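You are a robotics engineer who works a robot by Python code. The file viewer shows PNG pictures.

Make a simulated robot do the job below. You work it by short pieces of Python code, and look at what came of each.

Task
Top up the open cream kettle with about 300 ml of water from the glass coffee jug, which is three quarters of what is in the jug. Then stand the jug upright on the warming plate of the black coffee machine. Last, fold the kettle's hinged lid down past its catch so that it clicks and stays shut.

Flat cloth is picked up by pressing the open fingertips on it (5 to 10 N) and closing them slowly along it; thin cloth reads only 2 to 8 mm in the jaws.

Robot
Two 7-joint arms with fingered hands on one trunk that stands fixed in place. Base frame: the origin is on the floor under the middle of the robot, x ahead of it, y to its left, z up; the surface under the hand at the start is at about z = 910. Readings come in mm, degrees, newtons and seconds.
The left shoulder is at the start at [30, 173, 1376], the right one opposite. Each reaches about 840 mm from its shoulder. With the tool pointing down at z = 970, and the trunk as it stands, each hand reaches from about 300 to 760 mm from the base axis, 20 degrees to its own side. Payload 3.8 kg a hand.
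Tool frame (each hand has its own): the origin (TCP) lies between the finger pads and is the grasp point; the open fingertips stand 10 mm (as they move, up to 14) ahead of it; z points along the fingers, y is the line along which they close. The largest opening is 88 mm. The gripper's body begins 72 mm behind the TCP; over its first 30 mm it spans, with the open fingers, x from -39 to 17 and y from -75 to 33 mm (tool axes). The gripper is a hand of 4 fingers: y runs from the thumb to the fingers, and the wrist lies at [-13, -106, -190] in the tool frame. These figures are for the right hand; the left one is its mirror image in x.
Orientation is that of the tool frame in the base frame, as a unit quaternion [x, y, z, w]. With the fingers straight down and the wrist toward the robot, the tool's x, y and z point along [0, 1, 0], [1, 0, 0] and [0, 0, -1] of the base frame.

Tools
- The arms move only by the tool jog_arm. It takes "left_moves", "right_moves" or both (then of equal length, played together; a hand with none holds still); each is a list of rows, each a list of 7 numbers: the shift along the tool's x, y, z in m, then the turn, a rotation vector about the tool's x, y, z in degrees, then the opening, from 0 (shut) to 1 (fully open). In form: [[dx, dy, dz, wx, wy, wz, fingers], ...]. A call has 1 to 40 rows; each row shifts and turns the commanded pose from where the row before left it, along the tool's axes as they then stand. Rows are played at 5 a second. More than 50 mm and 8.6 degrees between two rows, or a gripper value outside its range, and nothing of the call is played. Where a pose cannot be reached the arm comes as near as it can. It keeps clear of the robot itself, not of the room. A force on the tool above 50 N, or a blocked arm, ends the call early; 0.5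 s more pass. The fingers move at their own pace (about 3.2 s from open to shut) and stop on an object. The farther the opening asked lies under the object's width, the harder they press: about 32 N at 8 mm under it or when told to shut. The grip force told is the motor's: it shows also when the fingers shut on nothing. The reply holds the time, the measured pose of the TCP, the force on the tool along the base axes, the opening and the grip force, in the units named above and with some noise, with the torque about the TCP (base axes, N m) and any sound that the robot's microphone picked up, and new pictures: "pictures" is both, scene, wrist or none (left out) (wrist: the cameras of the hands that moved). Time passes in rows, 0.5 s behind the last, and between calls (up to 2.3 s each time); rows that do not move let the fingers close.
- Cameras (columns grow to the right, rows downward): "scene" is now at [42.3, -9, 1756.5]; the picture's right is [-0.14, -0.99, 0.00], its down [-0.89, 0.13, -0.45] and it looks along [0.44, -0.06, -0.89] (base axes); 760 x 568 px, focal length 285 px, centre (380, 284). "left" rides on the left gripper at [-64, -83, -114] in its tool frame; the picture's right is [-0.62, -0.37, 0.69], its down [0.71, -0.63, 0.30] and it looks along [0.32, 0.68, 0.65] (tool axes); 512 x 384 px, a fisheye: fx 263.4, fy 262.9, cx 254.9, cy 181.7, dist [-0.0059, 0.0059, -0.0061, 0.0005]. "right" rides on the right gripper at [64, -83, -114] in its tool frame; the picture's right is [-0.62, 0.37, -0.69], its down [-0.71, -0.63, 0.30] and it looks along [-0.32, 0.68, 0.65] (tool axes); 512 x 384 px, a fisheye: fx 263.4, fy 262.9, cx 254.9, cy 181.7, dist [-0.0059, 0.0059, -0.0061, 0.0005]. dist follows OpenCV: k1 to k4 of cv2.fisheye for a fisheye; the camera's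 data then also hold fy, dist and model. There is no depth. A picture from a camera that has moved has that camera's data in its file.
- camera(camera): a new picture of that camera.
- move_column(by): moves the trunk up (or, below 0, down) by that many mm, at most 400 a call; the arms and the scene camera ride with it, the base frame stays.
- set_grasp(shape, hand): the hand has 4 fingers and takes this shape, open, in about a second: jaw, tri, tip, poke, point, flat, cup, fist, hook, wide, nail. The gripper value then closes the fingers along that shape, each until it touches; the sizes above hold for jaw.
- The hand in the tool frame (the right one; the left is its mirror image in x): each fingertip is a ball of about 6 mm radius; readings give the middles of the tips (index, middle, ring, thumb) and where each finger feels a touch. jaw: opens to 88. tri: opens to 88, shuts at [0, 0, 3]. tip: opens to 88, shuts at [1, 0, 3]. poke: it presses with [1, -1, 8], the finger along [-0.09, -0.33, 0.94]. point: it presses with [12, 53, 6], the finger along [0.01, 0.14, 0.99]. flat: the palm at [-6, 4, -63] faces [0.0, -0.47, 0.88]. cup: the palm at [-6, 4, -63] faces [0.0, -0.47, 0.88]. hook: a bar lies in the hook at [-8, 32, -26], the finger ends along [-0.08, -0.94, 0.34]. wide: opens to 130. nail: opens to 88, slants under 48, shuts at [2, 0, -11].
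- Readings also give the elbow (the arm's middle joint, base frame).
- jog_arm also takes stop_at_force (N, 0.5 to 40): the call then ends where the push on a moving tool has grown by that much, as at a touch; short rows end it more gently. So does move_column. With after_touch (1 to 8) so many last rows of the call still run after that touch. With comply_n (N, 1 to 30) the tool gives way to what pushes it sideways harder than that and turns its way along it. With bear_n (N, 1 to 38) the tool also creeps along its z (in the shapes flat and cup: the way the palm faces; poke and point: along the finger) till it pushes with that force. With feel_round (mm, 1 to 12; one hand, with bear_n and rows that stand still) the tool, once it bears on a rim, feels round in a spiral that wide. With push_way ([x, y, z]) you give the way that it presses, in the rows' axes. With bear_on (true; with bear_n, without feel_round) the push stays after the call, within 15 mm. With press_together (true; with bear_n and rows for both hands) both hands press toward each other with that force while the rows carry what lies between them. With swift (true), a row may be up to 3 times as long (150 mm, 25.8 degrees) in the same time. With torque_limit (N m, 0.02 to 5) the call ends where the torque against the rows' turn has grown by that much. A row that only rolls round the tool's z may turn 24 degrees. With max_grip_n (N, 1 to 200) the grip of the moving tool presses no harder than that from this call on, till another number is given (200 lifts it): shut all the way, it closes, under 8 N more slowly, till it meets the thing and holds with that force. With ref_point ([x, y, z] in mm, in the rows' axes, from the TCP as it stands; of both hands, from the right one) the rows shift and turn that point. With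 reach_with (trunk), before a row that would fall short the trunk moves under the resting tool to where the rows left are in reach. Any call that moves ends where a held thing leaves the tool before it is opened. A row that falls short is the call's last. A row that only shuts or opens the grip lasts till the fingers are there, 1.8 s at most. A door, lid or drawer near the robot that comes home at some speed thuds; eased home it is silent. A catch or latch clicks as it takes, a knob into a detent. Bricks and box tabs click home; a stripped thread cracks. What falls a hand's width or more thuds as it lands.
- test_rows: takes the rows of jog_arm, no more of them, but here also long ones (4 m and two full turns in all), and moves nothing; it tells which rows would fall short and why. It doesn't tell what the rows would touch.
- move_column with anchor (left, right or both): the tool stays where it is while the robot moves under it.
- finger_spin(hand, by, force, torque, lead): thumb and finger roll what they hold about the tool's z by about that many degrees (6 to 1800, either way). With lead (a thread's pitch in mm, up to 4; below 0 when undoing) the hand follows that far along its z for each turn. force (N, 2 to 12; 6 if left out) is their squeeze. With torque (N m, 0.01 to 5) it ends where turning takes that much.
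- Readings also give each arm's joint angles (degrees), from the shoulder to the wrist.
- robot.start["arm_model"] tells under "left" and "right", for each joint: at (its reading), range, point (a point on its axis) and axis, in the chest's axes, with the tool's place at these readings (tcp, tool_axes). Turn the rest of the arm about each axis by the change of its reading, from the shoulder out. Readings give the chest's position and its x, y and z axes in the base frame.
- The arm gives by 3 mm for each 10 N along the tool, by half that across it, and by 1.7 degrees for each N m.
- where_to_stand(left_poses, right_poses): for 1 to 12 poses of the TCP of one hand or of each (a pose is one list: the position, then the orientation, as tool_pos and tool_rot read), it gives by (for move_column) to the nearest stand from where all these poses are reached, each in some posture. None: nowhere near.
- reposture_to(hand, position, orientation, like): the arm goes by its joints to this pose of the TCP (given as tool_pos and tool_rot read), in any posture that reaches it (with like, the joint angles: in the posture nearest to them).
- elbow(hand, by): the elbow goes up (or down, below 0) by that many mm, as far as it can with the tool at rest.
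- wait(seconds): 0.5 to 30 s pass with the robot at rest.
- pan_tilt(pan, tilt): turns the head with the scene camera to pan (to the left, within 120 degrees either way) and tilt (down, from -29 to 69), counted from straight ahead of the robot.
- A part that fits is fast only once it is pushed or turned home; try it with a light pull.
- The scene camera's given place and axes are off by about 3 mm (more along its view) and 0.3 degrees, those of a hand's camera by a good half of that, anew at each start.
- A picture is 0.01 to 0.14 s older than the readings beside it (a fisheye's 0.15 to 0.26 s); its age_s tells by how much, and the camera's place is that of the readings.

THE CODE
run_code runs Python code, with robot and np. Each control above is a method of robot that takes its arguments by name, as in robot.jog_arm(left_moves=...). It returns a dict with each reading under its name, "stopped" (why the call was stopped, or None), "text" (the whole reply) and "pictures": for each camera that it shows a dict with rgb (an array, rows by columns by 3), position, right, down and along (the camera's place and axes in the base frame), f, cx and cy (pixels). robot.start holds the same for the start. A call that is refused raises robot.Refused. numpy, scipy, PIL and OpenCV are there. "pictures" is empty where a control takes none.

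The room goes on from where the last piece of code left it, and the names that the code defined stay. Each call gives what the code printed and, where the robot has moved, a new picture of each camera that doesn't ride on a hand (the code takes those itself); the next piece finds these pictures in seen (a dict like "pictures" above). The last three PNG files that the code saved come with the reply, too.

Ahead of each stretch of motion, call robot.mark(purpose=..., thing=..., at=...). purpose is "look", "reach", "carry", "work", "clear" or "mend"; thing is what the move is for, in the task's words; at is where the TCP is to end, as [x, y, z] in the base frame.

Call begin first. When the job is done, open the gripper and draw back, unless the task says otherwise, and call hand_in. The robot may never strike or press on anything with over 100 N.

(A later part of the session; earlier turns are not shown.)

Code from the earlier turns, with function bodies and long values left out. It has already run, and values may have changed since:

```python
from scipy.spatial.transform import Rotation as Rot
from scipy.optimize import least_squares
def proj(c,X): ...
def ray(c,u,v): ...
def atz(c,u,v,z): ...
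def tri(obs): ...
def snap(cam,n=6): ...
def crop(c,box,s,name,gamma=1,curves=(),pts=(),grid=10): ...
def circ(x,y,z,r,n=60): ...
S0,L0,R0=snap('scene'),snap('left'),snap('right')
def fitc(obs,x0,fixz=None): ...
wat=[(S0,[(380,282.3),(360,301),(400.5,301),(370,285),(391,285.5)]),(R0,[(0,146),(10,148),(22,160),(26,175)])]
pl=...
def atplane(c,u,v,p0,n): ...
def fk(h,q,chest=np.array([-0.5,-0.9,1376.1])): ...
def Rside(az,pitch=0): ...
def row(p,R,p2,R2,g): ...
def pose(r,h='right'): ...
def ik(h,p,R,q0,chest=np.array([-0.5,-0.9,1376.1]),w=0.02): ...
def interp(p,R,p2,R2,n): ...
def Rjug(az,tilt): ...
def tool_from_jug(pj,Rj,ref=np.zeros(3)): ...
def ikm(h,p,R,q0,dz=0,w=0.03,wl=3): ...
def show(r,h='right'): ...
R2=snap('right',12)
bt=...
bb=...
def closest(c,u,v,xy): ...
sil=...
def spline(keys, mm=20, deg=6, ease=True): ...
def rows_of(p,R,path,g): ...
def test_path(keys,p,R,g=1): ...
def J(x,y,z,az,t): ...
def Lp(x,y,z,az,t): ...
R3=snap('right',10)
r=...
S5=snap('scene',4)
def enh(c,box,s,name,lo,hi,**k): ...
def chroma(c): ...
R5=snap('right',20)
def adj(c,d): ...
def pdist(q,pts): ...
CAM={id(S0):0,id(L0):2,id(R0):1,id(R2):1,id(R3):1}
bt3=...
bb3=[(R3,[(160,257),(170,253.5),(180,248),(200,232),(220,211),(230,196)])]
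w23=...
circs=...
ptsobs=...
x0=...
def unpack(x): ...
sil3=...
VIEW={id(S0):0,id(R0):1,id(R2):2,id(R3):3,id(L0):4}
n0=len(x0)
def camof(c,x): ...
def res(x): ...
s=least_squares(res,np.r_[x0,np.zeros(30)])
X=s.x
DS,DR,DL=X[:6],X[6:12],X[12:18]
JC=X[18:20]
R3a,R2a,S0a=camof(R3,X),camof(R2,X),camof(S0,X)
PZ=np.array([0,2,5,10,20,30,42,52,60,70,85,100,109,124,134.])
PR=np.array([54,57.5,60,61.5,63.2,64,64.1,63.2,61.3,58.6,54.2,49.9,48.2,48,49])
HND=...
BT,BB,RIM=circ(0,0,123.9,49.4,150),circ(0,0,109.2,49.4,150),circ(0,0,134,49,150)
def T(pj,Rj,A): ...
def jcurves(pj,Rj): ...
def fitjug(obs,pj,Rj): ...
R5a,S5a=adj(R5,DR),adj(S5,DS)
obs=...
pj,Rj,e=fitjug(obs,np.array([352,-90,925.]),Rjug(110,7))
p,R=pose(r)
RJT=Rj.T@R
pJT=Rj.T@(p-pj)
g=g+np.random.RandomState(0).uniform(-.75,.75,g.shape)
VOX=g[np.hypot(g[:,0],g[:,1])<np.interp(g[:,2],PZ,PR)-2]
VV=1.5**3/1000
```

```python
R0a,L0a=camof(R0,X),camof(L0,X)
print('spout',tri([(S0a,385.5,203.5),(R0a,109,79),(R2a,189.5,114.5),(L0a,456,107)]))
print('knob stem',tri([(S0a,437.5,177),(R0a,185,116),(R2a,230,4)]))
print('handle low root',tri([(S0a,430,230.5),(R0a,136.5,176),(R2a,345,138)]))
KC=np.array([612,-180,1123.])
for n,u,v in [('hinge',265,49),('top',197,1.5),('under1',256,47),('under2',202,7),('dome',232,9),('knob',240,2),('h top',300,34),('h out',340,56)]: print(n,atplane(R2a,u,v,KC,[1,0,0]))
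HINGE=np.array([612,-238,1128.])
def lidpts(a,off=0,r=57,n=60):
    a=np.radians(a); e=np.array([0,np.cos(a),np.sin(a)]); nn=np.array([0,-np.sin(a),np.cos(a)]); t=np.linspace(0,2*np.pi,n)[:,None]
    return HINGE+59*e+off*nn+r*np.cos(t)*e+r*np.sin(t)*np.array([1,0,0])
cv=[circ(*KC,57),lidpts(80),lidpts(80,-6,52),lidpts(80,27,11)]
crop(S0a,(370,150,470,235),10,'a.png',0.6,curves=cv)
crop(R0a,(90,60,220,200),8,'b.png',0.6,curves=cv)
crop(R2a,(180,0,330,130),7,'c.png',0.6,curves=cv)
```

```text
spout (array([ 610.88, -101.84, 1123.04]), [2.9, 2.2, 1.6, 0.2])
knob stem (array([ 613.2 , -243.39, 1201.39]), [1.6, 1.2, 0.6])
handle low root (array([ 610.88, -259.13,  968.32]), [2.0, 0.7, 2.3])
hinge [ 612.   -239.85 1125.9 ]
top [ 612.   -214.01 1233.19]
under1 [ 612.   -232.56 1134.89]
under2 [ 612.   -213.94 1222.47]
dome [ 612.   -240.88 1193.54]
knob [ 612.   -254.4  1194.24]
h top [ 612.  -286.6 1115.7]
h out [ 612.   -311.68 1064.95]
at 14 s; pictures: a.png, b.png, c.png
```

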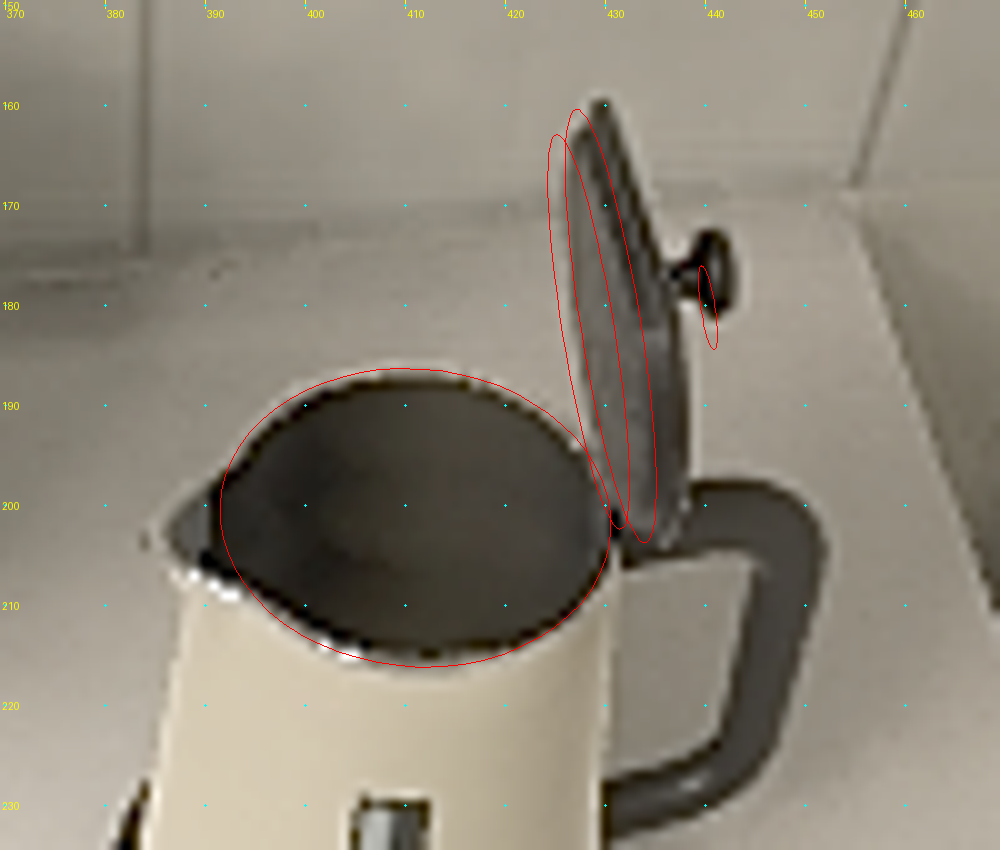

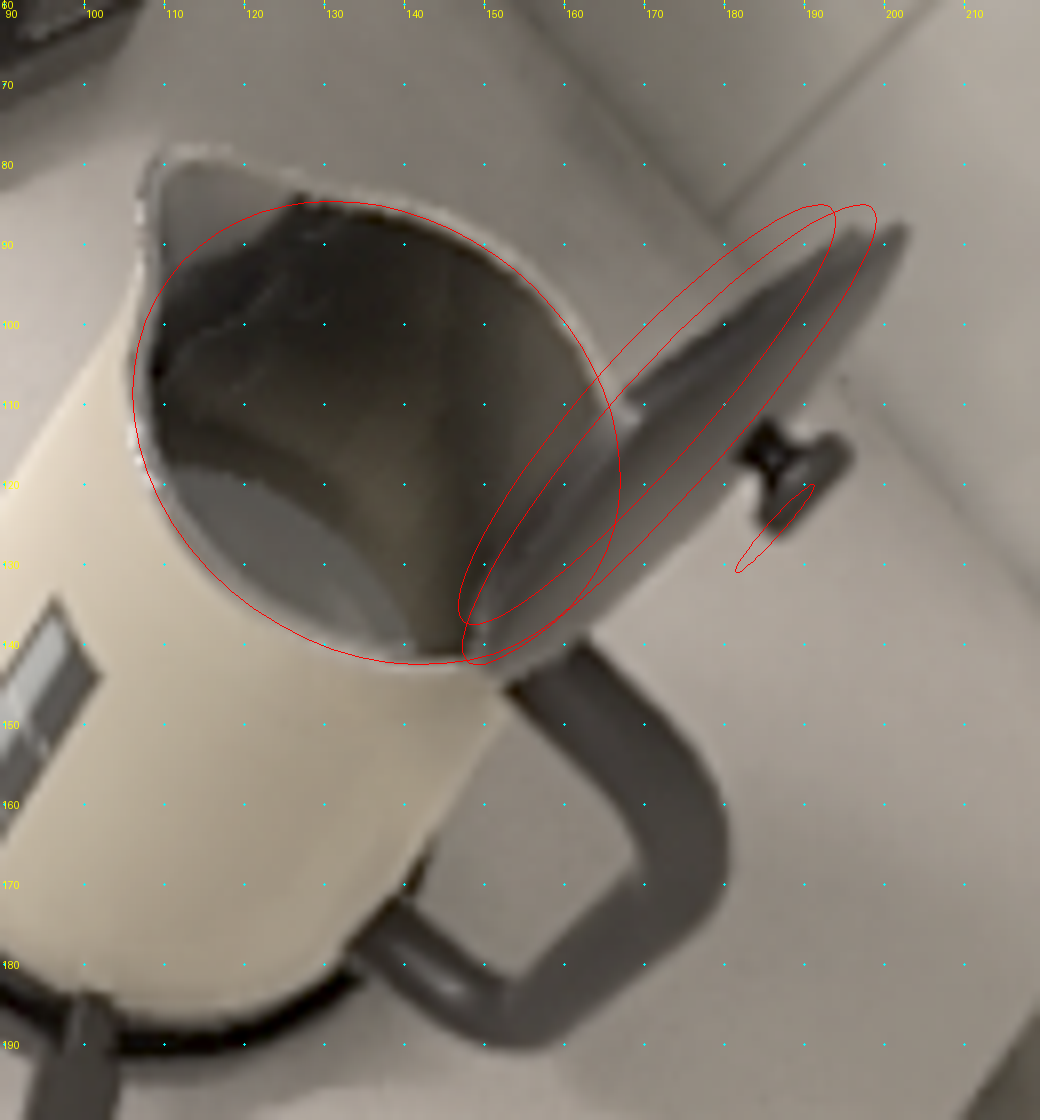

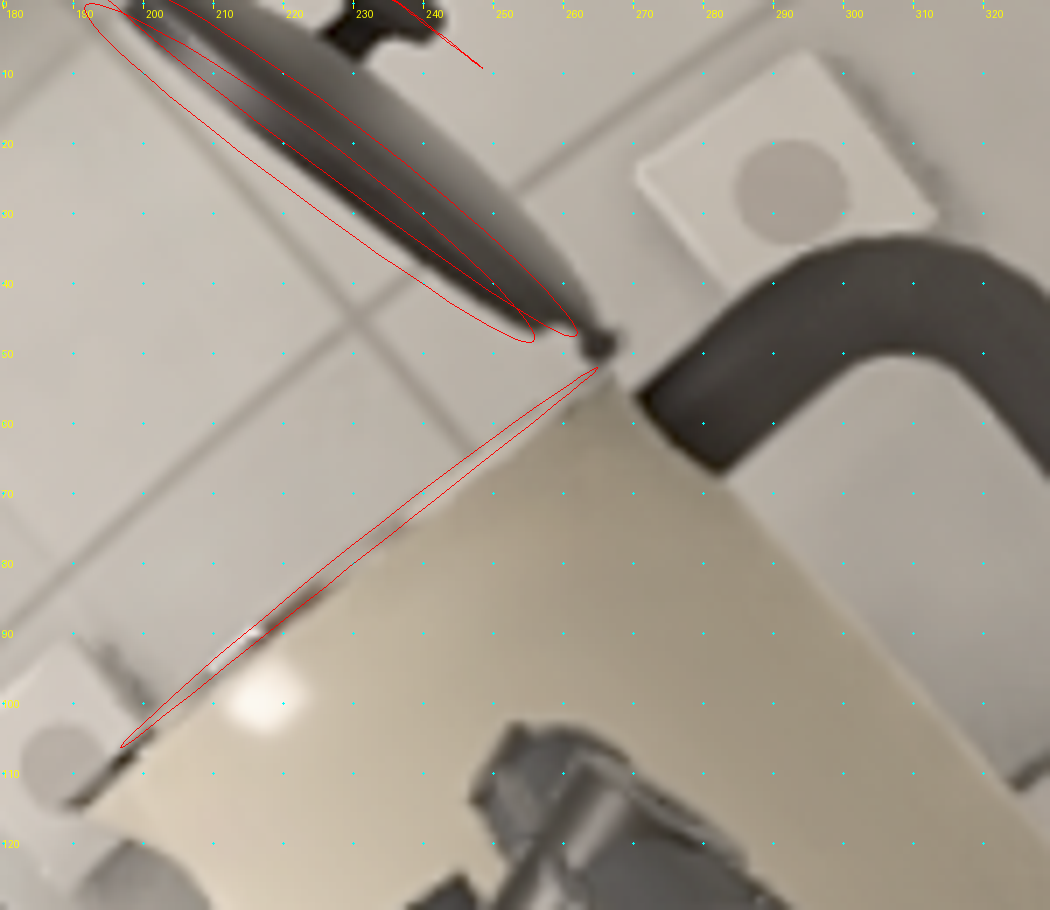

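```python
from scipy.spatial import cKDTree
HINGE=np.array([612,-241,1127.]); LIP=np.array([49,0,134.])
JS=np.concatenate([circ(0,0,z,np.interp(z,PZ,PR),72) for z in np.linspace(0,134,35)])
lidP=np.concatenate([lidpts(79,o,rr,120) for o,rr in[(2,57),(-4,52),(-4,40),(-4,25),(-4,10)]])
ketP=np.concatenate([circ(612,-180,z,np.interp(z,[930,1123],[80,57]),150) for z in np.linspace(930,1123,50)]+[np.array([[612+s*(1-t)*35,-135+33*t,1124] for s in(-1,1) for t in np.linspace(0,1,12)])])
Tl,Tk=cKDTree(lidP),cKDTree(ketP)
def jug_of(p,R): Rj=R@RJT.T; return p-Rj@pJT,Rj
def clear(p,R):
    pj,Rj=jug_of(p,R); W=T(pj,Rj,JS)
    dm=np.hypot(np.maximum(560-W[:,0],0),np.maximum(38-W[:,1],0)).min()
    return np.array([Tl.query(W)[0].min(),Tk.query(W)[0].min(),dm,W[:,2].min()-910]).round()
p,R=pose(r)
A=[(p,R),J(415,-60,1000,95,4),J(490,-45,1095,78,5),J(530,-65,1165,56,14),J(520,-100,1175,32,28),J(490,-142,1160,13,43),Lp(588,-158,1162,5,57)]
Bk=[Lp(590,-159,1150,5,66),Lp(591,-159,1143,5,76),Lp(592,-159,1140,5,88)]
path=spline(A,25,6); print(len(path))
q=np.array(r['right_joint angles'])
for a,B in path+Bk:
    q,e,pts=ikm('right',a,B,q,0,w=0.1)
    print(a.round(),q.round(),round(e,1),'elb',pts[3].round(),'wr',pts[5].round(),clear(a,B))
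print(test_path(path+Bk,p,R,0))
```

```text
26
[ 377. -109. 1043.] [ 52.  81.   8. 104. -99. -66.  73.] 0.0 elb [ 232. -416. 1302.] wr [ 268. -297. 1030.] [231. 127. 165.  17.]
[ 389. -105. 1058.] [ 52.  80.  10. 106. -97. -65.  72.] 0.0 elb [ 232. -418. 1308.] wr [ 272. -288. 1041.] [219. 120. 151.  34.]
[ 403. -100. 1077.] [ 52.  79.  12. 109. -93. -65.  71.] 0.0 elb [ 233. -419. 1315.] wr [ 278. -277. 1055.] [204. 111. 134.  55.]
[ 417.  -96. 1096.] [ 52.  78.  15. 111. -88. -65.  69.] 0.0 elb [ 234. -420. 1322.] wr [ 283. -266. 1070.] [191. 103. 118.  76.]
[ 431.  -92. 1115.] [ 52.  77.  18. 114. -83. -64.  66.] 0.0 elb [ 235. -421. 1330.] wr [ 289. -255. 1087.] [179.  95. 101.  97.]
[ 445.  -88. 1135.] [ 52.  75.  20. 117. -77. -64.  63.] 0.0 elb [ 238. -420. 1340.] wr [ 295. -243. 1105.] [170.  87.  85. 117.]
[ 459.  -84. 1155.] [ 51.  74.  23. 120. -71. -64.  59.] 0.0 elb [ 241. -418. 1350.] wr [ 301. -230. 1125.] [162.  79.  69. 138.]
[ 473.  -80. 1175.] [ 50.  72.  26. 122. -63. -65.  54.] 0.0 elb [ 246. -415. 1362.] wr [ 305. -216. 1147.] [152.  72.  55. 157.]
[ 485.  -79. 1195.] [ 48.  70.  29. 125. -55. -67.  49.] 0.0 elb [ 251. -411. 1376.] wr [ 308. -202. 1169.] [142.  64.  44. 175.]
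[ 496.  -79. 1215.] [ 47.  68.  31. 128. -46. -70.  44.] 0.0 elb [ 256. -406. 1392.] wr [ 309. -188. 1193.] [132.  56.  37. 192.]
[ 508.  -79. 1237.] [ 44.  65.  34. 131. -35. -74.  39.] 0.0 elb [ 262. -398. 1411.] wr [ 311. -171. 1221.] [122.  49.  32. 212.]
[ 517.  -80. 1258.] [ 41.  63.  38. 133. -25. -78.  34.] 0.0 elb [ 268. -387. 1430.] wr [ 313. -153. 1248.] [112.  48.  30. 230.]
[ 524.  -81. 1272.] [ 39.  61.  41. 134. -15. -83.  30.] 0.0 elb [ 275. -376. 1442.] wr [ 313. -134. 1269.] [105.  51.  29. 240.]
[ 527.  -82. 1277.] [ 36.  61.  43. 135.  -7. -89.  26.] 0.0 elb [ 283. -364. 1447.] wr [ 312. -116. 1281.] [ 99.  50.  31. 242.]
[ 529.  -85. 1280.] [ 33.  62.  45. 135.   0. -94.  23.] 0.0 elb [ 290. -352. 1450.] wr [ 312.  -99. 1292.] [ 92.  48.  35. 243.]
[ 531.  -88. 1283.] [ 31.  62.  46. 134.   7. -98.  21.] 0.0 elb [ 296. -341. 1454.] wr [ 314.  -83. 1302.] [ 85.  45.  40. 242.]
[ 532.  -93. 1285.] [  28.   62.   47.  133.   15. -102.   19.] 0.0 elb [ 302. -328. 1460.] wr [ 317.  -68. 1312.] [ 78.  42.  47. 242.]
[ 532.  -98. 1285.] [  25.   61.   47.  131.   22. -105.   19.] 0.0 elb [ 307. -314. 1469.] wr [ 322.  -54. 1321.] [ 71.  39.  55. 240.]
[ 532. -104. 1284.] [  21.   60.   46.  129.   31. -107.   21.] 0.0 elb [ 310. -297. 1483.] wr [ 329.  -41. 1328.] [ 64.  35.  65. 237.]
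[ 532. -113. 1281.] [  17.   58.   43.  127.   39. -108.   23.] 0.0 elb [ 311. -281. 1497.] wr [ 337.  -32. 1333.] [ 55.  28.  77. 232.]
[ 531. -124. 1274.] [  13.   56.   40.  124.   47. -107.   24.] 0.0 elb [ 310. -267. 1510.] wr [ 347.  -25. 1336.] [ 46.  21.  91. 225.]
[ 530. -134. 1267.] [  10.   55.   37.  122.   54. -105.   23.] 0.0 elb [ 309. -256. 1519.] wr [ 358.  -22. 1338.] [ 37.  17. 105. 216.]
[ 528. -145. 1258.] [   8.   54.   35.  120.   60. -103.   22.] 0.0 elb [ 307. -249. 1526.] wr [ 368.  -22. 1340.] [ 31.  14. 119. 207.]
[ 522. -156. 1243.] [   7.   54.   32.  118.   65. -101.   20.] 0.0 elb [ 307. -245. 1528.] wr [ 377.  -24. 1337.] [ 26.  12. 132. 193.]
[ 516. -166. 1229.] [  6.  54.  30. 117.  69. -99.  18.] 0.0 elb [ 308. -241. 1528.] wr [ 383.  -27. 1332.] [ 17.  11. 144. 179.]
[ 513. -170. 1221.] [  5.  54.  28. 116.  71. -98.  18.] 0.0 elb [ 308. -238. 1529.] wr [ 386.  -29. 1328.] [ 13.  10. 149. 173.]
[ 525. -170. 1220.] [  4.  54.  28. 110.  76. -95.   5.] 0.0 elb [ 308. -235. 1531.] wr [ 416.  -28. 1344.] [ 13.   8. 150. 178.]
[ 539. -169. 1224.] [  3.  55.  28. 101.  82. -94. -10.] 0.0 elb [ 310. -229. 1529.] wr [ 453.  -25. 1362.] [ 15.   9. 149. 191.]
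[ 558. -168. 1230.] [  1.  58.  28.  87.  89. -96. -29.] 0.0 elb [ 319. -214. 1517.] wr [ 502.  -20. 1380.] [ 12.  14. 148. 211.]
every row is in reach
at 14 s; pictures: scene
```

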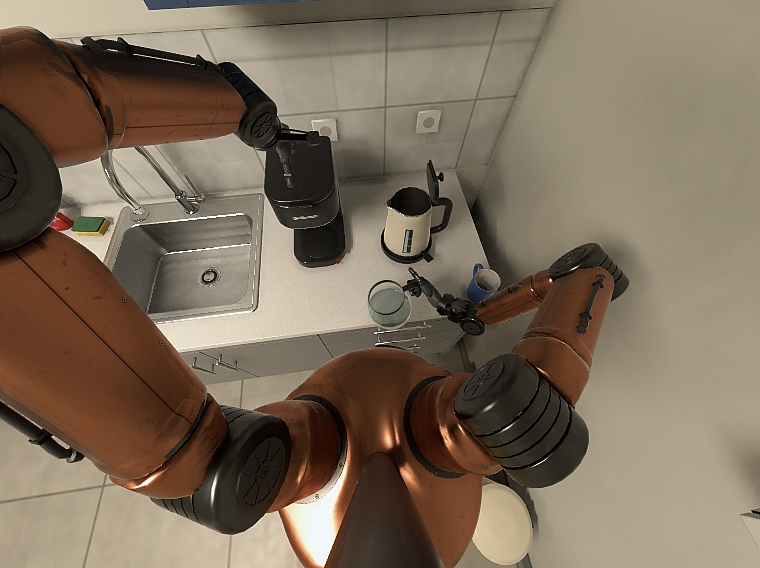

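```python
p,R=pose(r)
A=[(p,R),J(415,-62,1000,95,4),J(488,-50,1095,78,5),J(528,-68,1168,56,14),J(520,-100,1183,32,27),J(492,-138,1172,14,41),Lp(585,-153,1186,5,51)]
path=spline(A,21,5); print(len(path),np.min([clear(*k) for k in path],0),clear(*path[-1]))
rows=rows_of(p,R,path,0); t=robot.test_rows(right_moves=rows+rows_of(*path[-1],Bk,0))['text']; print(t)
if t.startswith('every'):
    robot.mark(purpose='carry',thing='glass coffee jug',at=[float(v) for v in path[-1][0]])
    r=robot.jog_arm(right_moves=rows); show(r)
    r=robot.wait(seconds=3); show(r); r_full=r
    print(path[-1][0],Rot.from_matrix(path[-1][1]).as_quat())
    R6,S6,L6=adj(snap('right',10),DR),adj(snap('scene'),DS),adj(snap('left'),DL)
    pj,Rj=jug_of(*pose(r)); cv=jcurves(pj,Rj)+[circ(*KC,57),lidpts(79,2)]
    crop(R6,(0,60,400,384),3,'a.png',0.7,curves=cv,grid=20)
    crop(S6,(330,130,470,260),8,'b.png',0.7,curves=cv)
    crop(L6,(0,0,512,384),2,'c.png',0.7,curves=cv,grid=0)
```

```text
29 [18. 20. 32. 16.] [ 18.  21. 145. 186.]
every row is in reach
right fingertips at the last pose, as now bent (base frame): [[552.0, -152.0, 1278.0], [536.0, -153.0, 1282.0], [523.0, -156.0, 1278.0], [585.0, -200.0, 1283.0]]
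{'stopped': None, 't': 21.1, 'right_tool_pos': [500.8, -166.3, 1239.5], 'right_tool_rot': [0.909, -0.007, 0.404, 0.103], 'right_force': [0.3, -0.2, -8.0], 'right_ft_torque': [-0.15, -0.09, 0.01], 'right_opening': 0.1, 'right_grip_force': 32.2, 'right_shape': 'hook', 'right_fingertips': [[5.8, -5.2, -51.3], [-9.2, -5.5, -57.1], [-22.6, -4.6, -57.3], [40.7, 41.0, -34.9]], 'right_touch': [[7.6, 15.4, -51.6], [-8.6, -2.2, -56.0], [-24.4, 14.6, -55.5], [18.0, 4.7, -53.2]], 'right_joint angles': [10.0, 54.2, 35.5, 121.6, 66.6, -105.1, 23.0], 'right_elbow': [309.6, -255.1, 1524.0], "right joints allow a turn about the tool's z of": [230.0, -190.0], 'trunk travel left (down, up)': [-383.0, 207.0], 'chest position': [1.0, -0.4, 1377.5], 'head pan, tilt': [-8.2, 63.5]}
{'stopped': None, 't': 24.2, 'right_tool_pos': [501.0, -166.8, 1239.4], 'right_tool_rot': [0.909, -0.007, 0.404, 0.103], 'right_force': [0.0, 0.0, -8.1], 'right_mean force': [-0.14, -0.05, -7.68], 'right_ft_torque': [-0.1, -0.11, 0.0], 'right_opening': 0.1, 'right_grip_force': 31.8, 'right_shape': 'hook', 'right_fingertips': [[5.8, -5.2, -51.3], [-9.2, -5.5, -57.1], [-22.6, -4.6, -57.3], [40.7, 41.0, -34.9]], 'right_touch': [[7.7, 15.3, -51.3], [-9.6, -2.5, -56.2], [-24.2, 14.7, -55.2], [19.3, 3.9, -54.0]], 'right_joint angles': [10.0, 54.2, 35.5, 121.6, 66.6, -105.1, 23.0], 'right_elbow': [307.8, -256.7, 1522.3], 'trunk travel left (down, up)': [-383.0, 207.0], 'chest position': [1.1, -0.6, 1377.5], 'head pan, tilt': [-8.2, 63.5]}
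[ 504.14 -165.88 1237.08] [ 0.91 -0.    0.4   0.11]
at 24 s; pictures: scene, a.png, b.png, c.png
```

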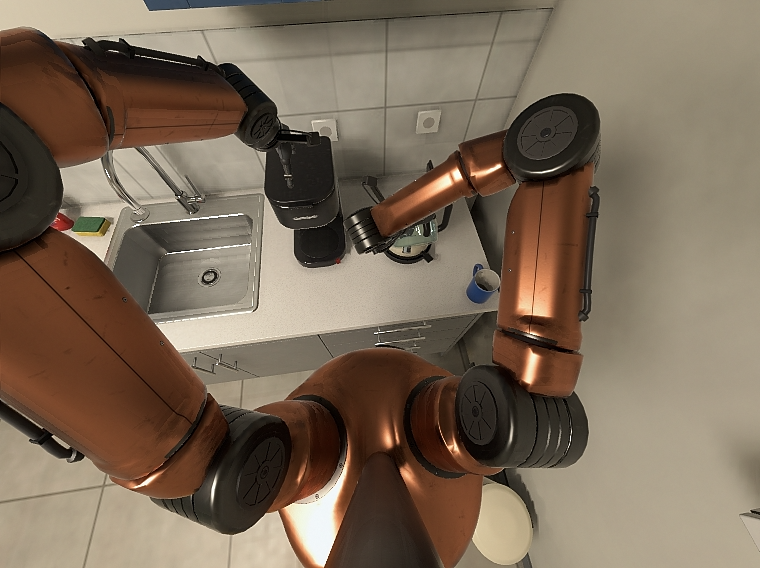

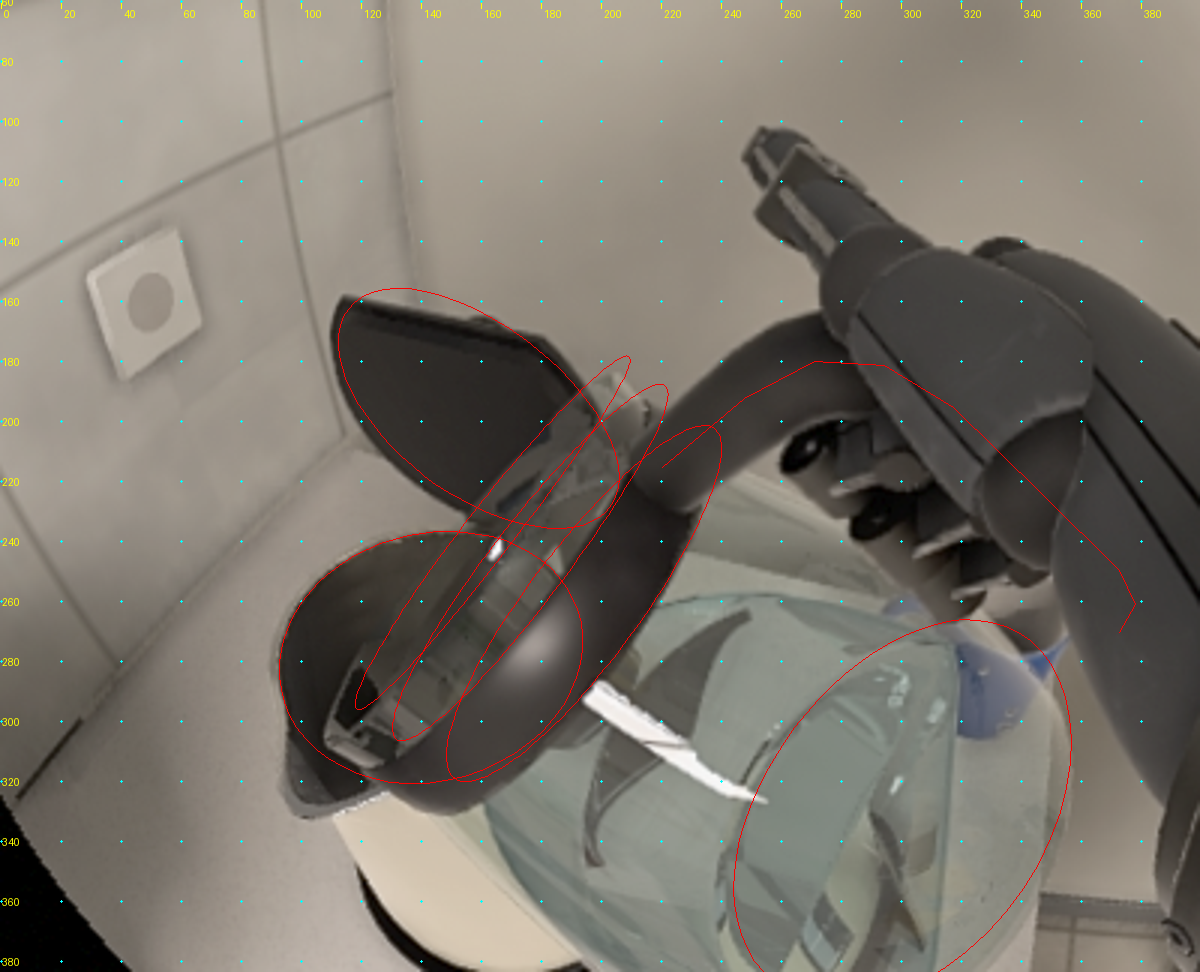

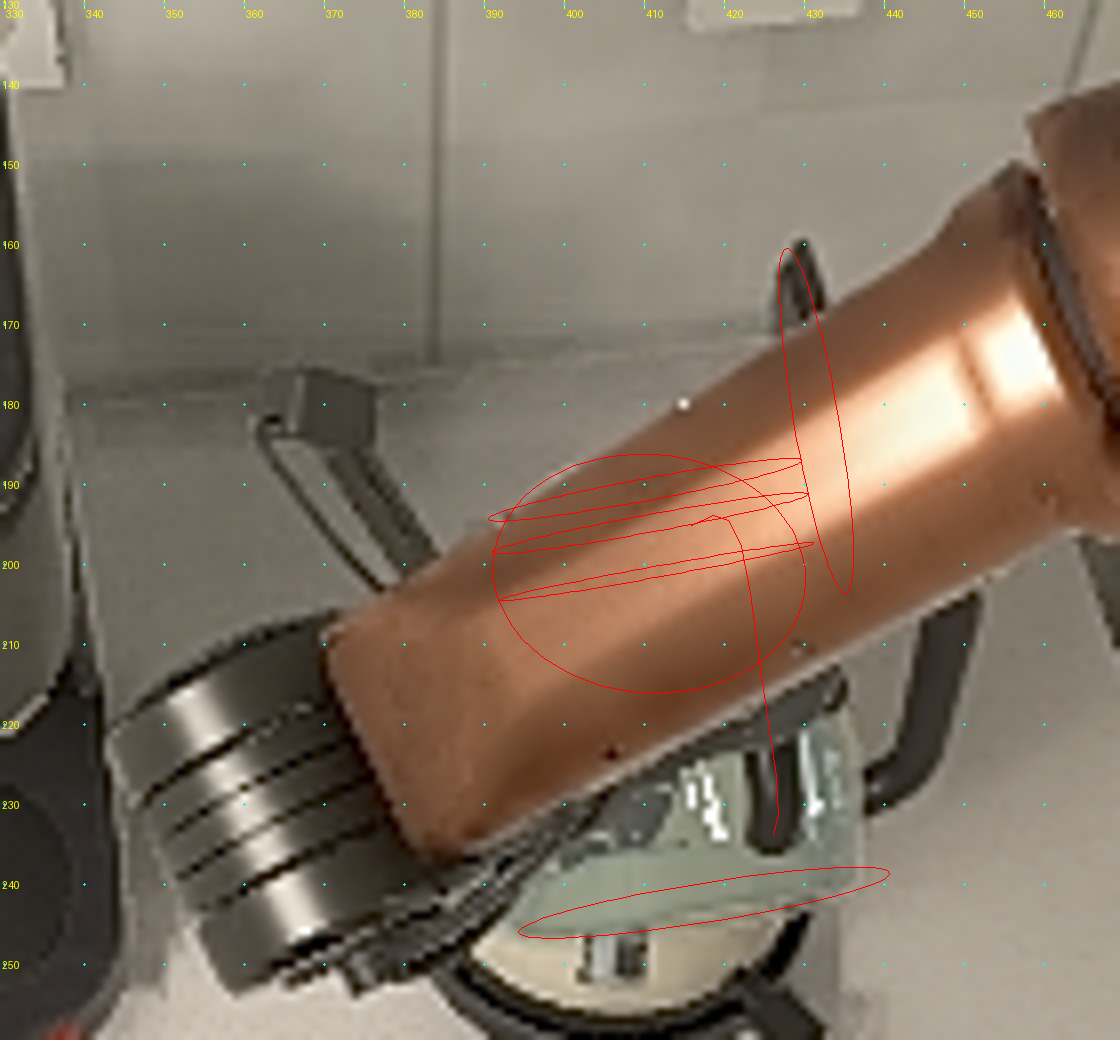

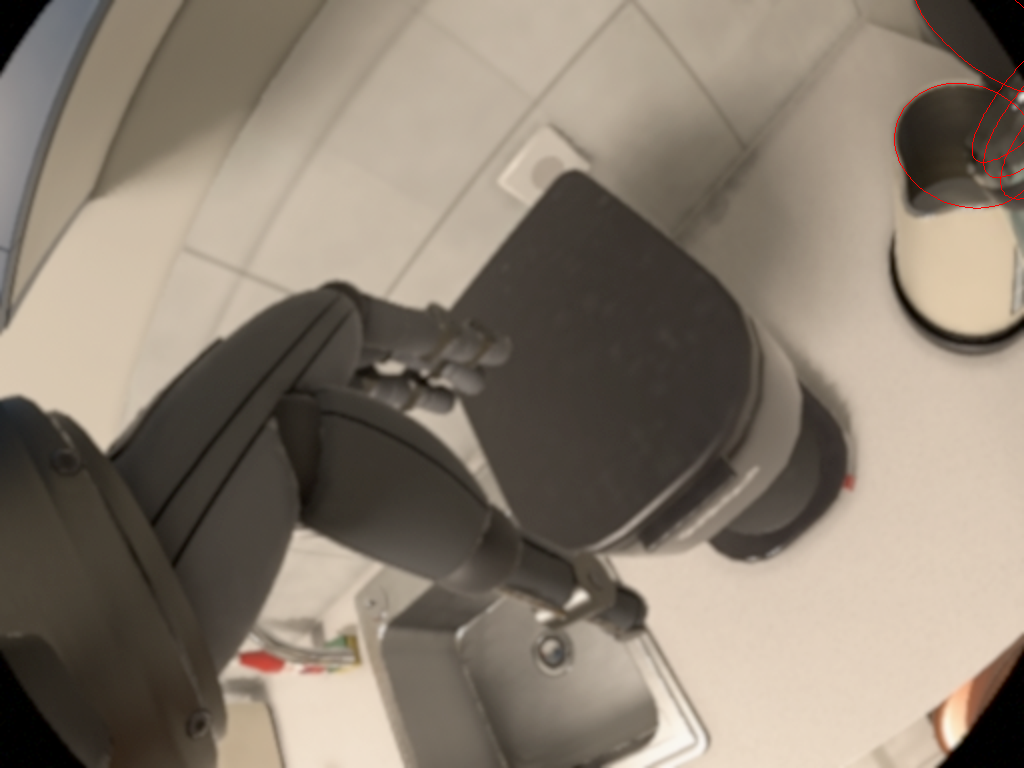

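```python
R6=adj(snap('right',20),DR)
crop(R6,(95,155,295,345),6,'a.png',0.5)
crop(chroma(R6),(95,200,375,384),5,'b.png')
crop(L6,(452,20,512,140),9,'c.png',0.5)
```

```text
at 24 s; pictures: a.png, b.png, c.png
```

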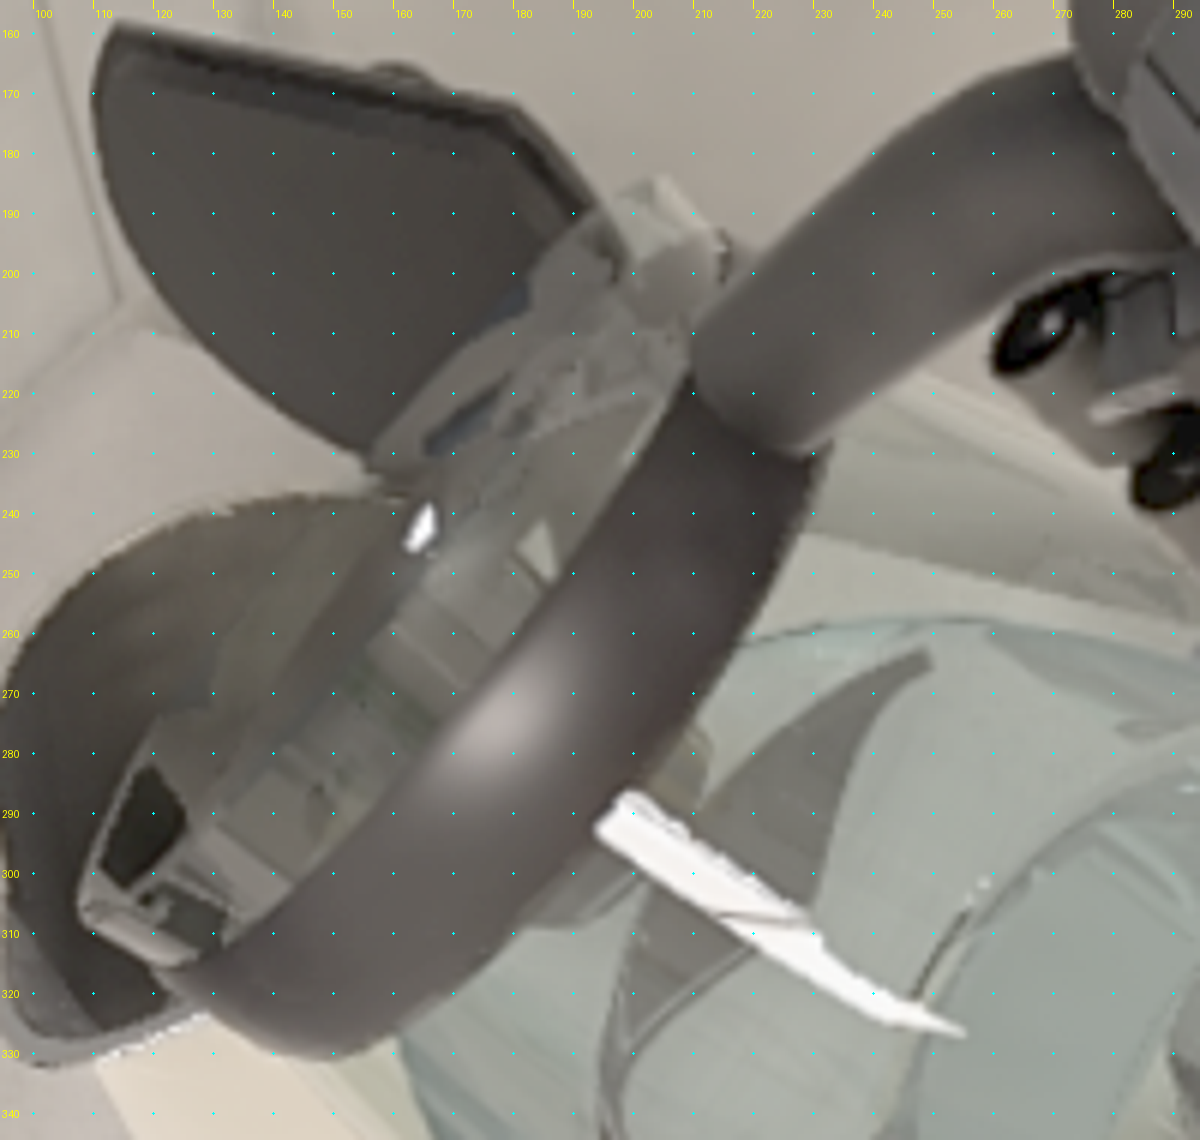

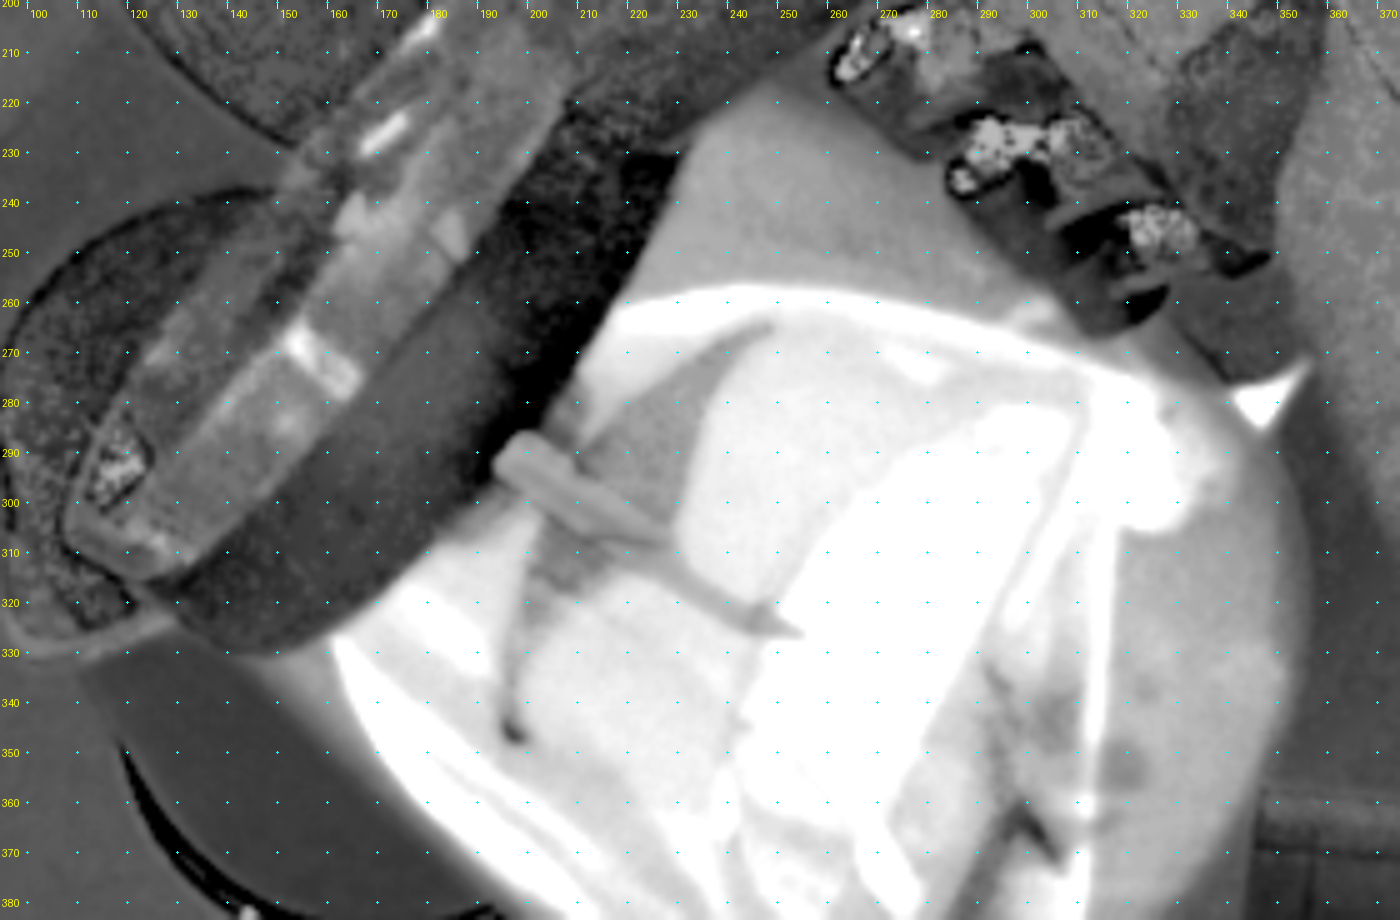

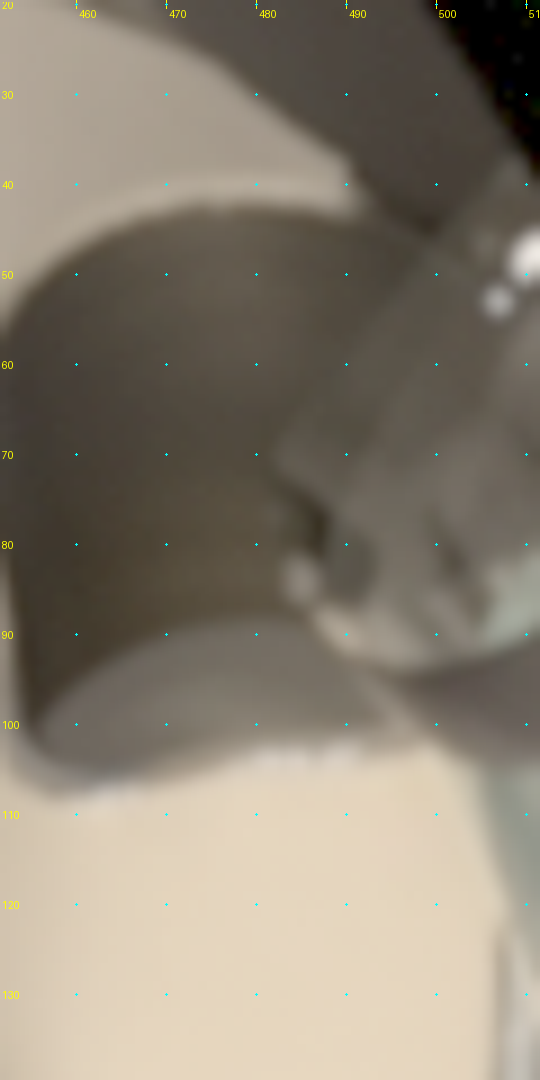

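```python
BOT=circ(0,0,5,60,150)
obs=[(R6,BT,[(122,315.5),(130,313),(140,304.5),(160,283.5),(180,260),(200,232),(209,218)],1),
(R6,BB,[(147,331),(160,327),(175,315.5),(190,298),(210,272),(220,256),(232,231)],1),
(R6,RIM,[(107.5,305),(113,288),(135,253),(165,219),(190,193)],0.3),
(R6,HND,[(219,218),(240,198),(260,184)],0.5),
(R6,BOT,[(356.5,315),(352,338),(343,358),(328,380)],0.5),
(S6,HND,[(426,225),(426,232)],1),(L6,BT,[(497,94),(508,91.5)],0.5),(L6,RIM,[(484,84),(490,60),(500,48)],0.3)]
p,R=pose(r); pj,Rj,e=fitjug(obs,*jug_of(p,R)); print(pj,Rot.from_matrix(Rj).as_euler('ZYX',degrees=True),e)
def state(pj,Rj):
    ax=Rj[:,2]; W=T(pj,Rj,RIM); i=W[:,2].argmin()
    print('tilt',np.degrees(np.arccos(ax[2])).round(1),'az',np.degrees(np.arctan2(ax[1],ax[0])).round(1),'low lip',W[i],'off spout',np.degrees(np.arctan2(-Rj[2,1],-Rj[2,0])).round(1))
state(pj,Rj)
RJT0,pJT0=RJT,pJT
RJT=Rj.T@R; pJT=Rj.T@(p-pj)
print('bar in tool',(T(pj,Rj,HND)-p)[4:7]@R)
def waterline(pj,Rj,vol):
    u=Rj[2]; h=np.sort(VOX@u)[int(vol/VV)]; s=np.hypot(u[0],u[1]); d=u[:2]/s; n=np.array([-d[1],d[0]])
    z=np.linspace(3,134,600); rr=np.interp(z,PZ,PR)-2; a=(h-u[2]*z)/s; ok=abs(a)<=rr; z,rr,a=z[ok],rr[ok],a[ok]; b=np.sqrt(rr**2-a**2)
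    A1=np.c_[a[:,None]*d+b[:,None]*n,z]; A2=np.c_[a[:,None]*d-b[:,None]*n,z][::-1]
    return T(pj,Rj,np.r_[A1,A2,np.linspace(A2[-1],A1[0],20)])
wl=[(220,261),(250,257.5),(280,262),(310,271.5),(317,300),(315,340),(312.5,380),(161,328),(168,346),(180,361),(200,379)]
for v in (360,380,400,420,440,460): print(v,pdist(proj(R6,waterline(pj,Rj,v)),wl))
cv=jcurves(pj,Rj)+[waterline(pj,Rj,420)]
crop(R6,(85,150,375,384),4,'a.png',0.6,curves=cv)
crop(L6,(440,20,512,140),9,'b.png',0.5,curves=cv)
crop(S6,(370,190,460,260),10,'c.png',0.7,curves=cv)
print(clear(p,R))
```

```text
[ 448.69 -153.55 1143.11] [15.06 49.49  8.62] [-0.53 -0.65 -1.16 -1.28 -0.47 -0.1   0.43  0.18  1.31  1.48  0.11  0.14  0.08 -0.03  0.05  0.09  0.37 -0.24 -0.24  0.62 -0.04 -0.44  0.46 -0.49 -0.99 -0.6
  0.11  0.06  0.69  1.34 -0.09 -0.59 -1.02]
tilt 50.0 az 3.8 low lip [ 582.58 -144.66 1191.61] off spout -7.3
bar in tool [[  1.93   8.56 -53.31]
 [-21.83   8.82 -56.75]
 [-47.5    9.27 -60.92]]
360 [4.25 3.37 1.94 2.18 0.09 1.43 3.45 5.64 4.51 2.03 0.2 ]
380 [ 2.73  2.01  0.75  1.12 -1.99 -0.89  0.92  4.23  3.63  1.58  0.19]
400 [ 1.27  0.81 -0.39  0.15 -4.05 -3.18 -1.58  2.91  2.84  1.21  0.24]
420 [-0.17 -0.38 -1.51 -0.8  -6.11 -5.48 -4.09  1.64  2.1   0.9   0.33]
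440 [-1.58 -1.53 -2.6  -1.72 -8.16 -7.76 -6.59  0.45  1.44  0.64  0.49]
460 [ -2.96  -2.66  -3.66  -2.61 -10.2  -10.04  -9.07  -0.67   0.83   0.44   0.7 ]
[ 28.  27. 136. 190.]
at 24 s; pictures: a.png, b.png, c.png
```

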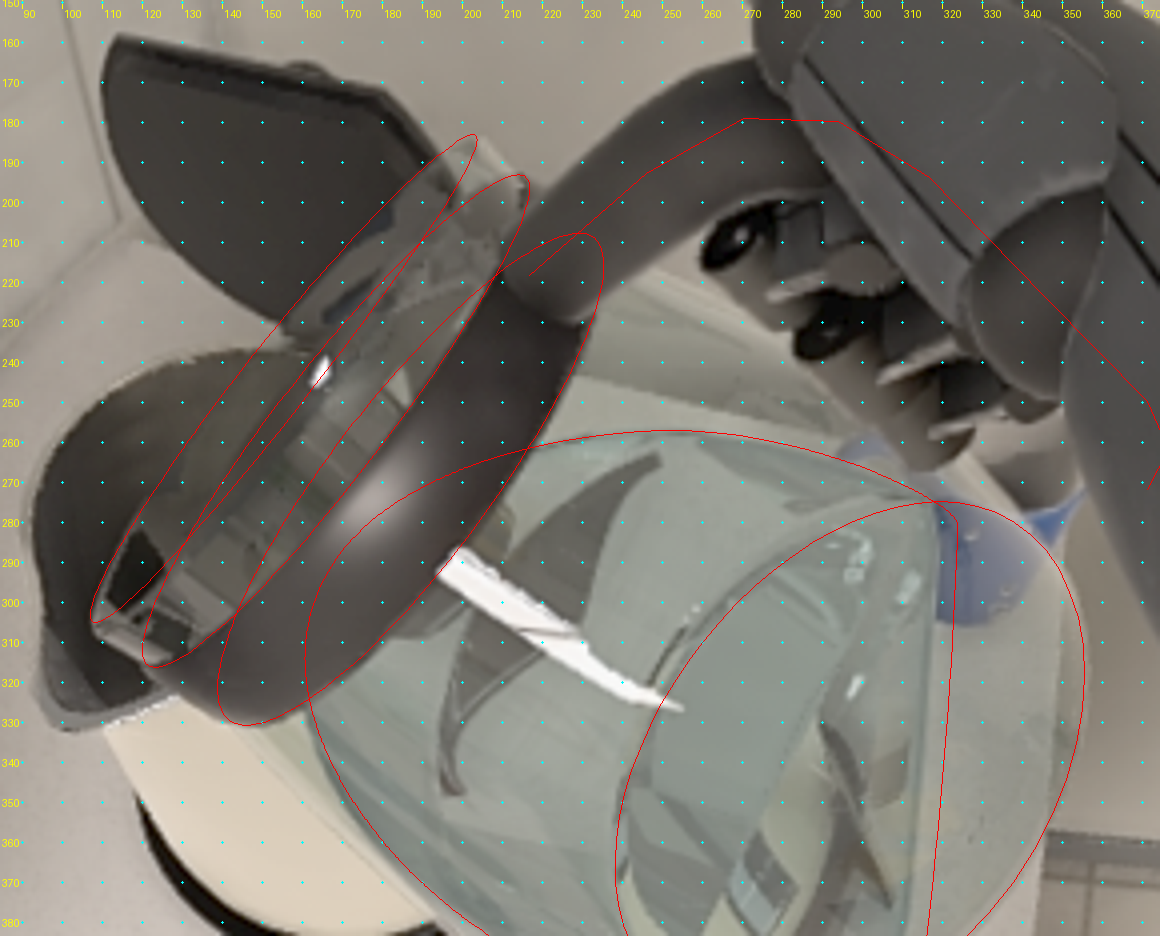

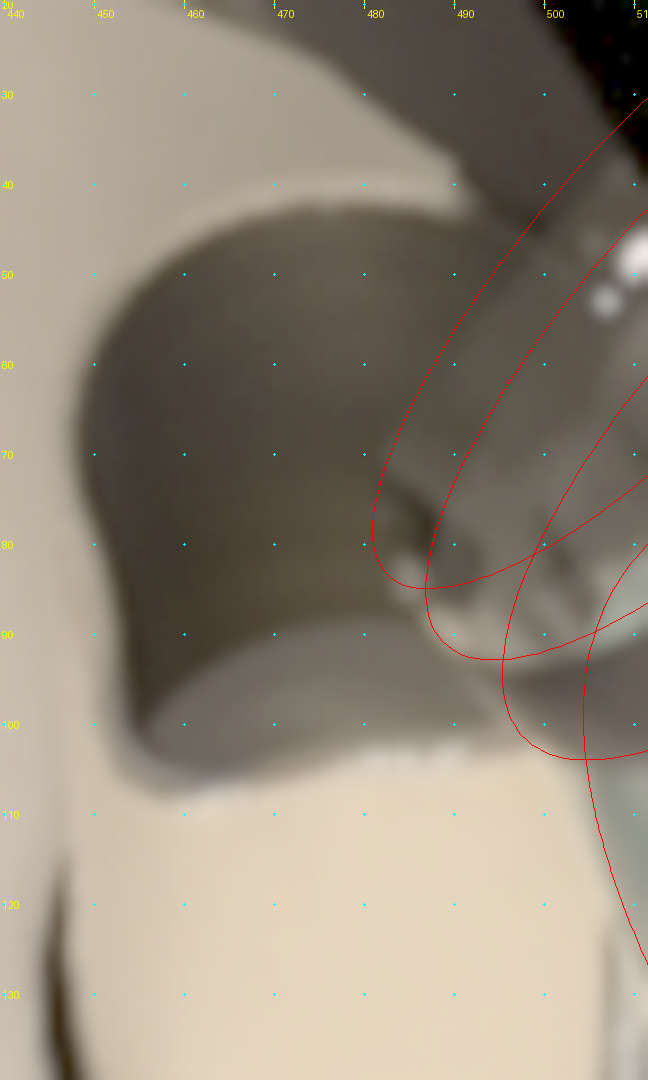

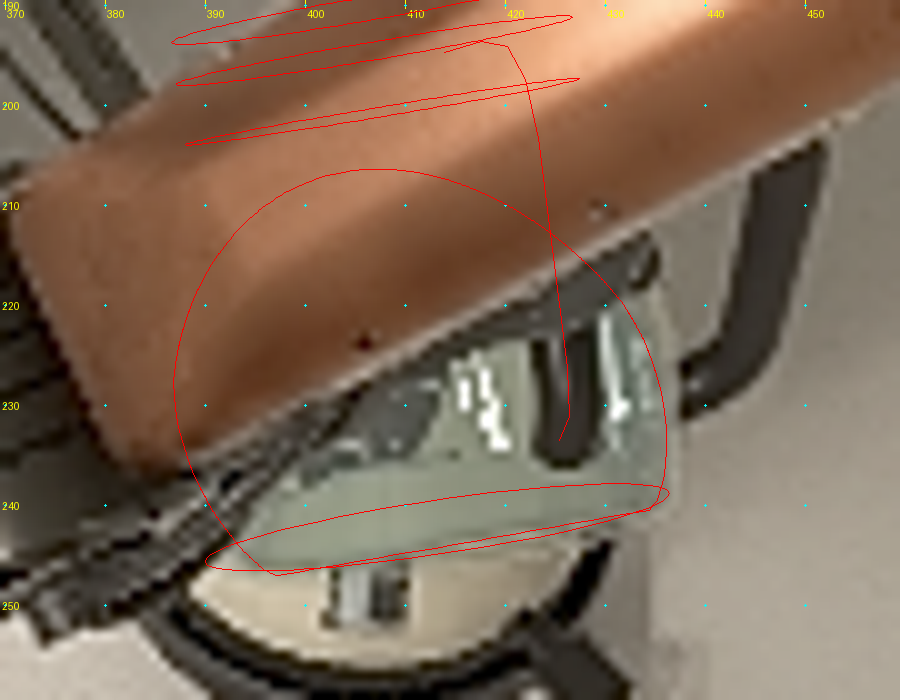

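```python
VOX=VOX[VOX[:,2]>5]
def Lq(x,y,z,az,t,off=0):
    R0_=Rjug(az,t); Rz=Rot.from_euler('z',off,degrees=True).as_matrix()
    return tool_from_jug([x,y,z],R0_@Rz,Rz.T@LIP)
p,R=pose(r)
k1=Lq(591,-160,1158,4,63,4); k2=Lq(592,-161,1150,4,71,3); k3=Lq(593,-161,1142,4,88,2)
path=spline([(p,R),Lq(588,-154,1173,4,57,6),k1],5,1.6)+interp(*k1,*k2,12)
print(len(path),np.min([clear(*k) for k in path+[k3]],0))
rows=rows_of(p,R,path,0); t=robot.test_rows(right_moves=rows+rows_of(*k2,[k3],0))['text']; print(t)
if t.startswith('every'):
    robot.mark(purpose='work',thing='pour water from the glass coffee jug into the cream kettle',at=[float(v) for v in k2[0]])
    r=robot.jog_arm(right_moves=rows,pictures='wrist'); show(r)
    R7=adj(r['pictures']['right'],DR); L7=adj(snap('left',1),DL)
    pj,Rj=jug_of(*pose(r)); state(pj,Rj); cv=jcurves(pj,Rj)+[circ(*KC,57)]
    crop(R7,(85,150,375,384),4,'a.png',0.6,curves=cv)
    crop(R7,(85,150,375,384),4,'b.png',0.6,grid=0)
    crop(L7,(420,10,512,190),6,'c.png',0.6)
```

```text
22 [ 10.  10. 137. 180.]
every row is in reach
right fingertips at the last pose, as now bent (base frame): [[555.0, -154.0, 1278.0], [540.0, -155.0, 1281.0], [526.0, -156.0, 1279.0], [595.0, -200.0, 1284.0]]
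{'stopped': None, 't': 29.0, 'right_tool_pos': [534.3, -180.1, 1225.5], 'right_tool_rot': [0.961, 0.012, 0.232, 0.15], 'right_force': [0.6, -0.8, -7.5], 'right_ft_torque': [-0.11, -0.22, 0.0], 'right_opening': 0.1, 'right_grip_force': 31.6, 'right_shape': 'hook', 'right_fingertips': [[5.3, -5.0, -52.0], [-9.2, -5.5, -57.1], [-22.6, -4.6, -57.3], [40.7, 41.0, -34.9]], 'right_touch': [[8.8, 15.0, -51.2], [-8.2, -2.0, -55.7], [-24.6, 14.8, -54.5], [18.9, 3.9, -54.1]], 'right_joint angles': [3.4, 54.6, 27.5, 104.2, 79.7, -97.1, -4.0], 'right_elbow': [312.4, -229.4, 1529.5], "right joints allow a turn about the tool's z of": [200.0, -330.0], 'trunk travel left (down, up)': [-383.0, 207.0], 'chest position': [1.1, -0.5, 1377.6], 'head pan, tilt': [-8.2, 63.5]}
tilt 71.0 az 3.7 low lip [ 593.86 -162.07 1150.14] off spout -3.1
at 29 s; pictures: scene, a.png, b.png, c.png
```

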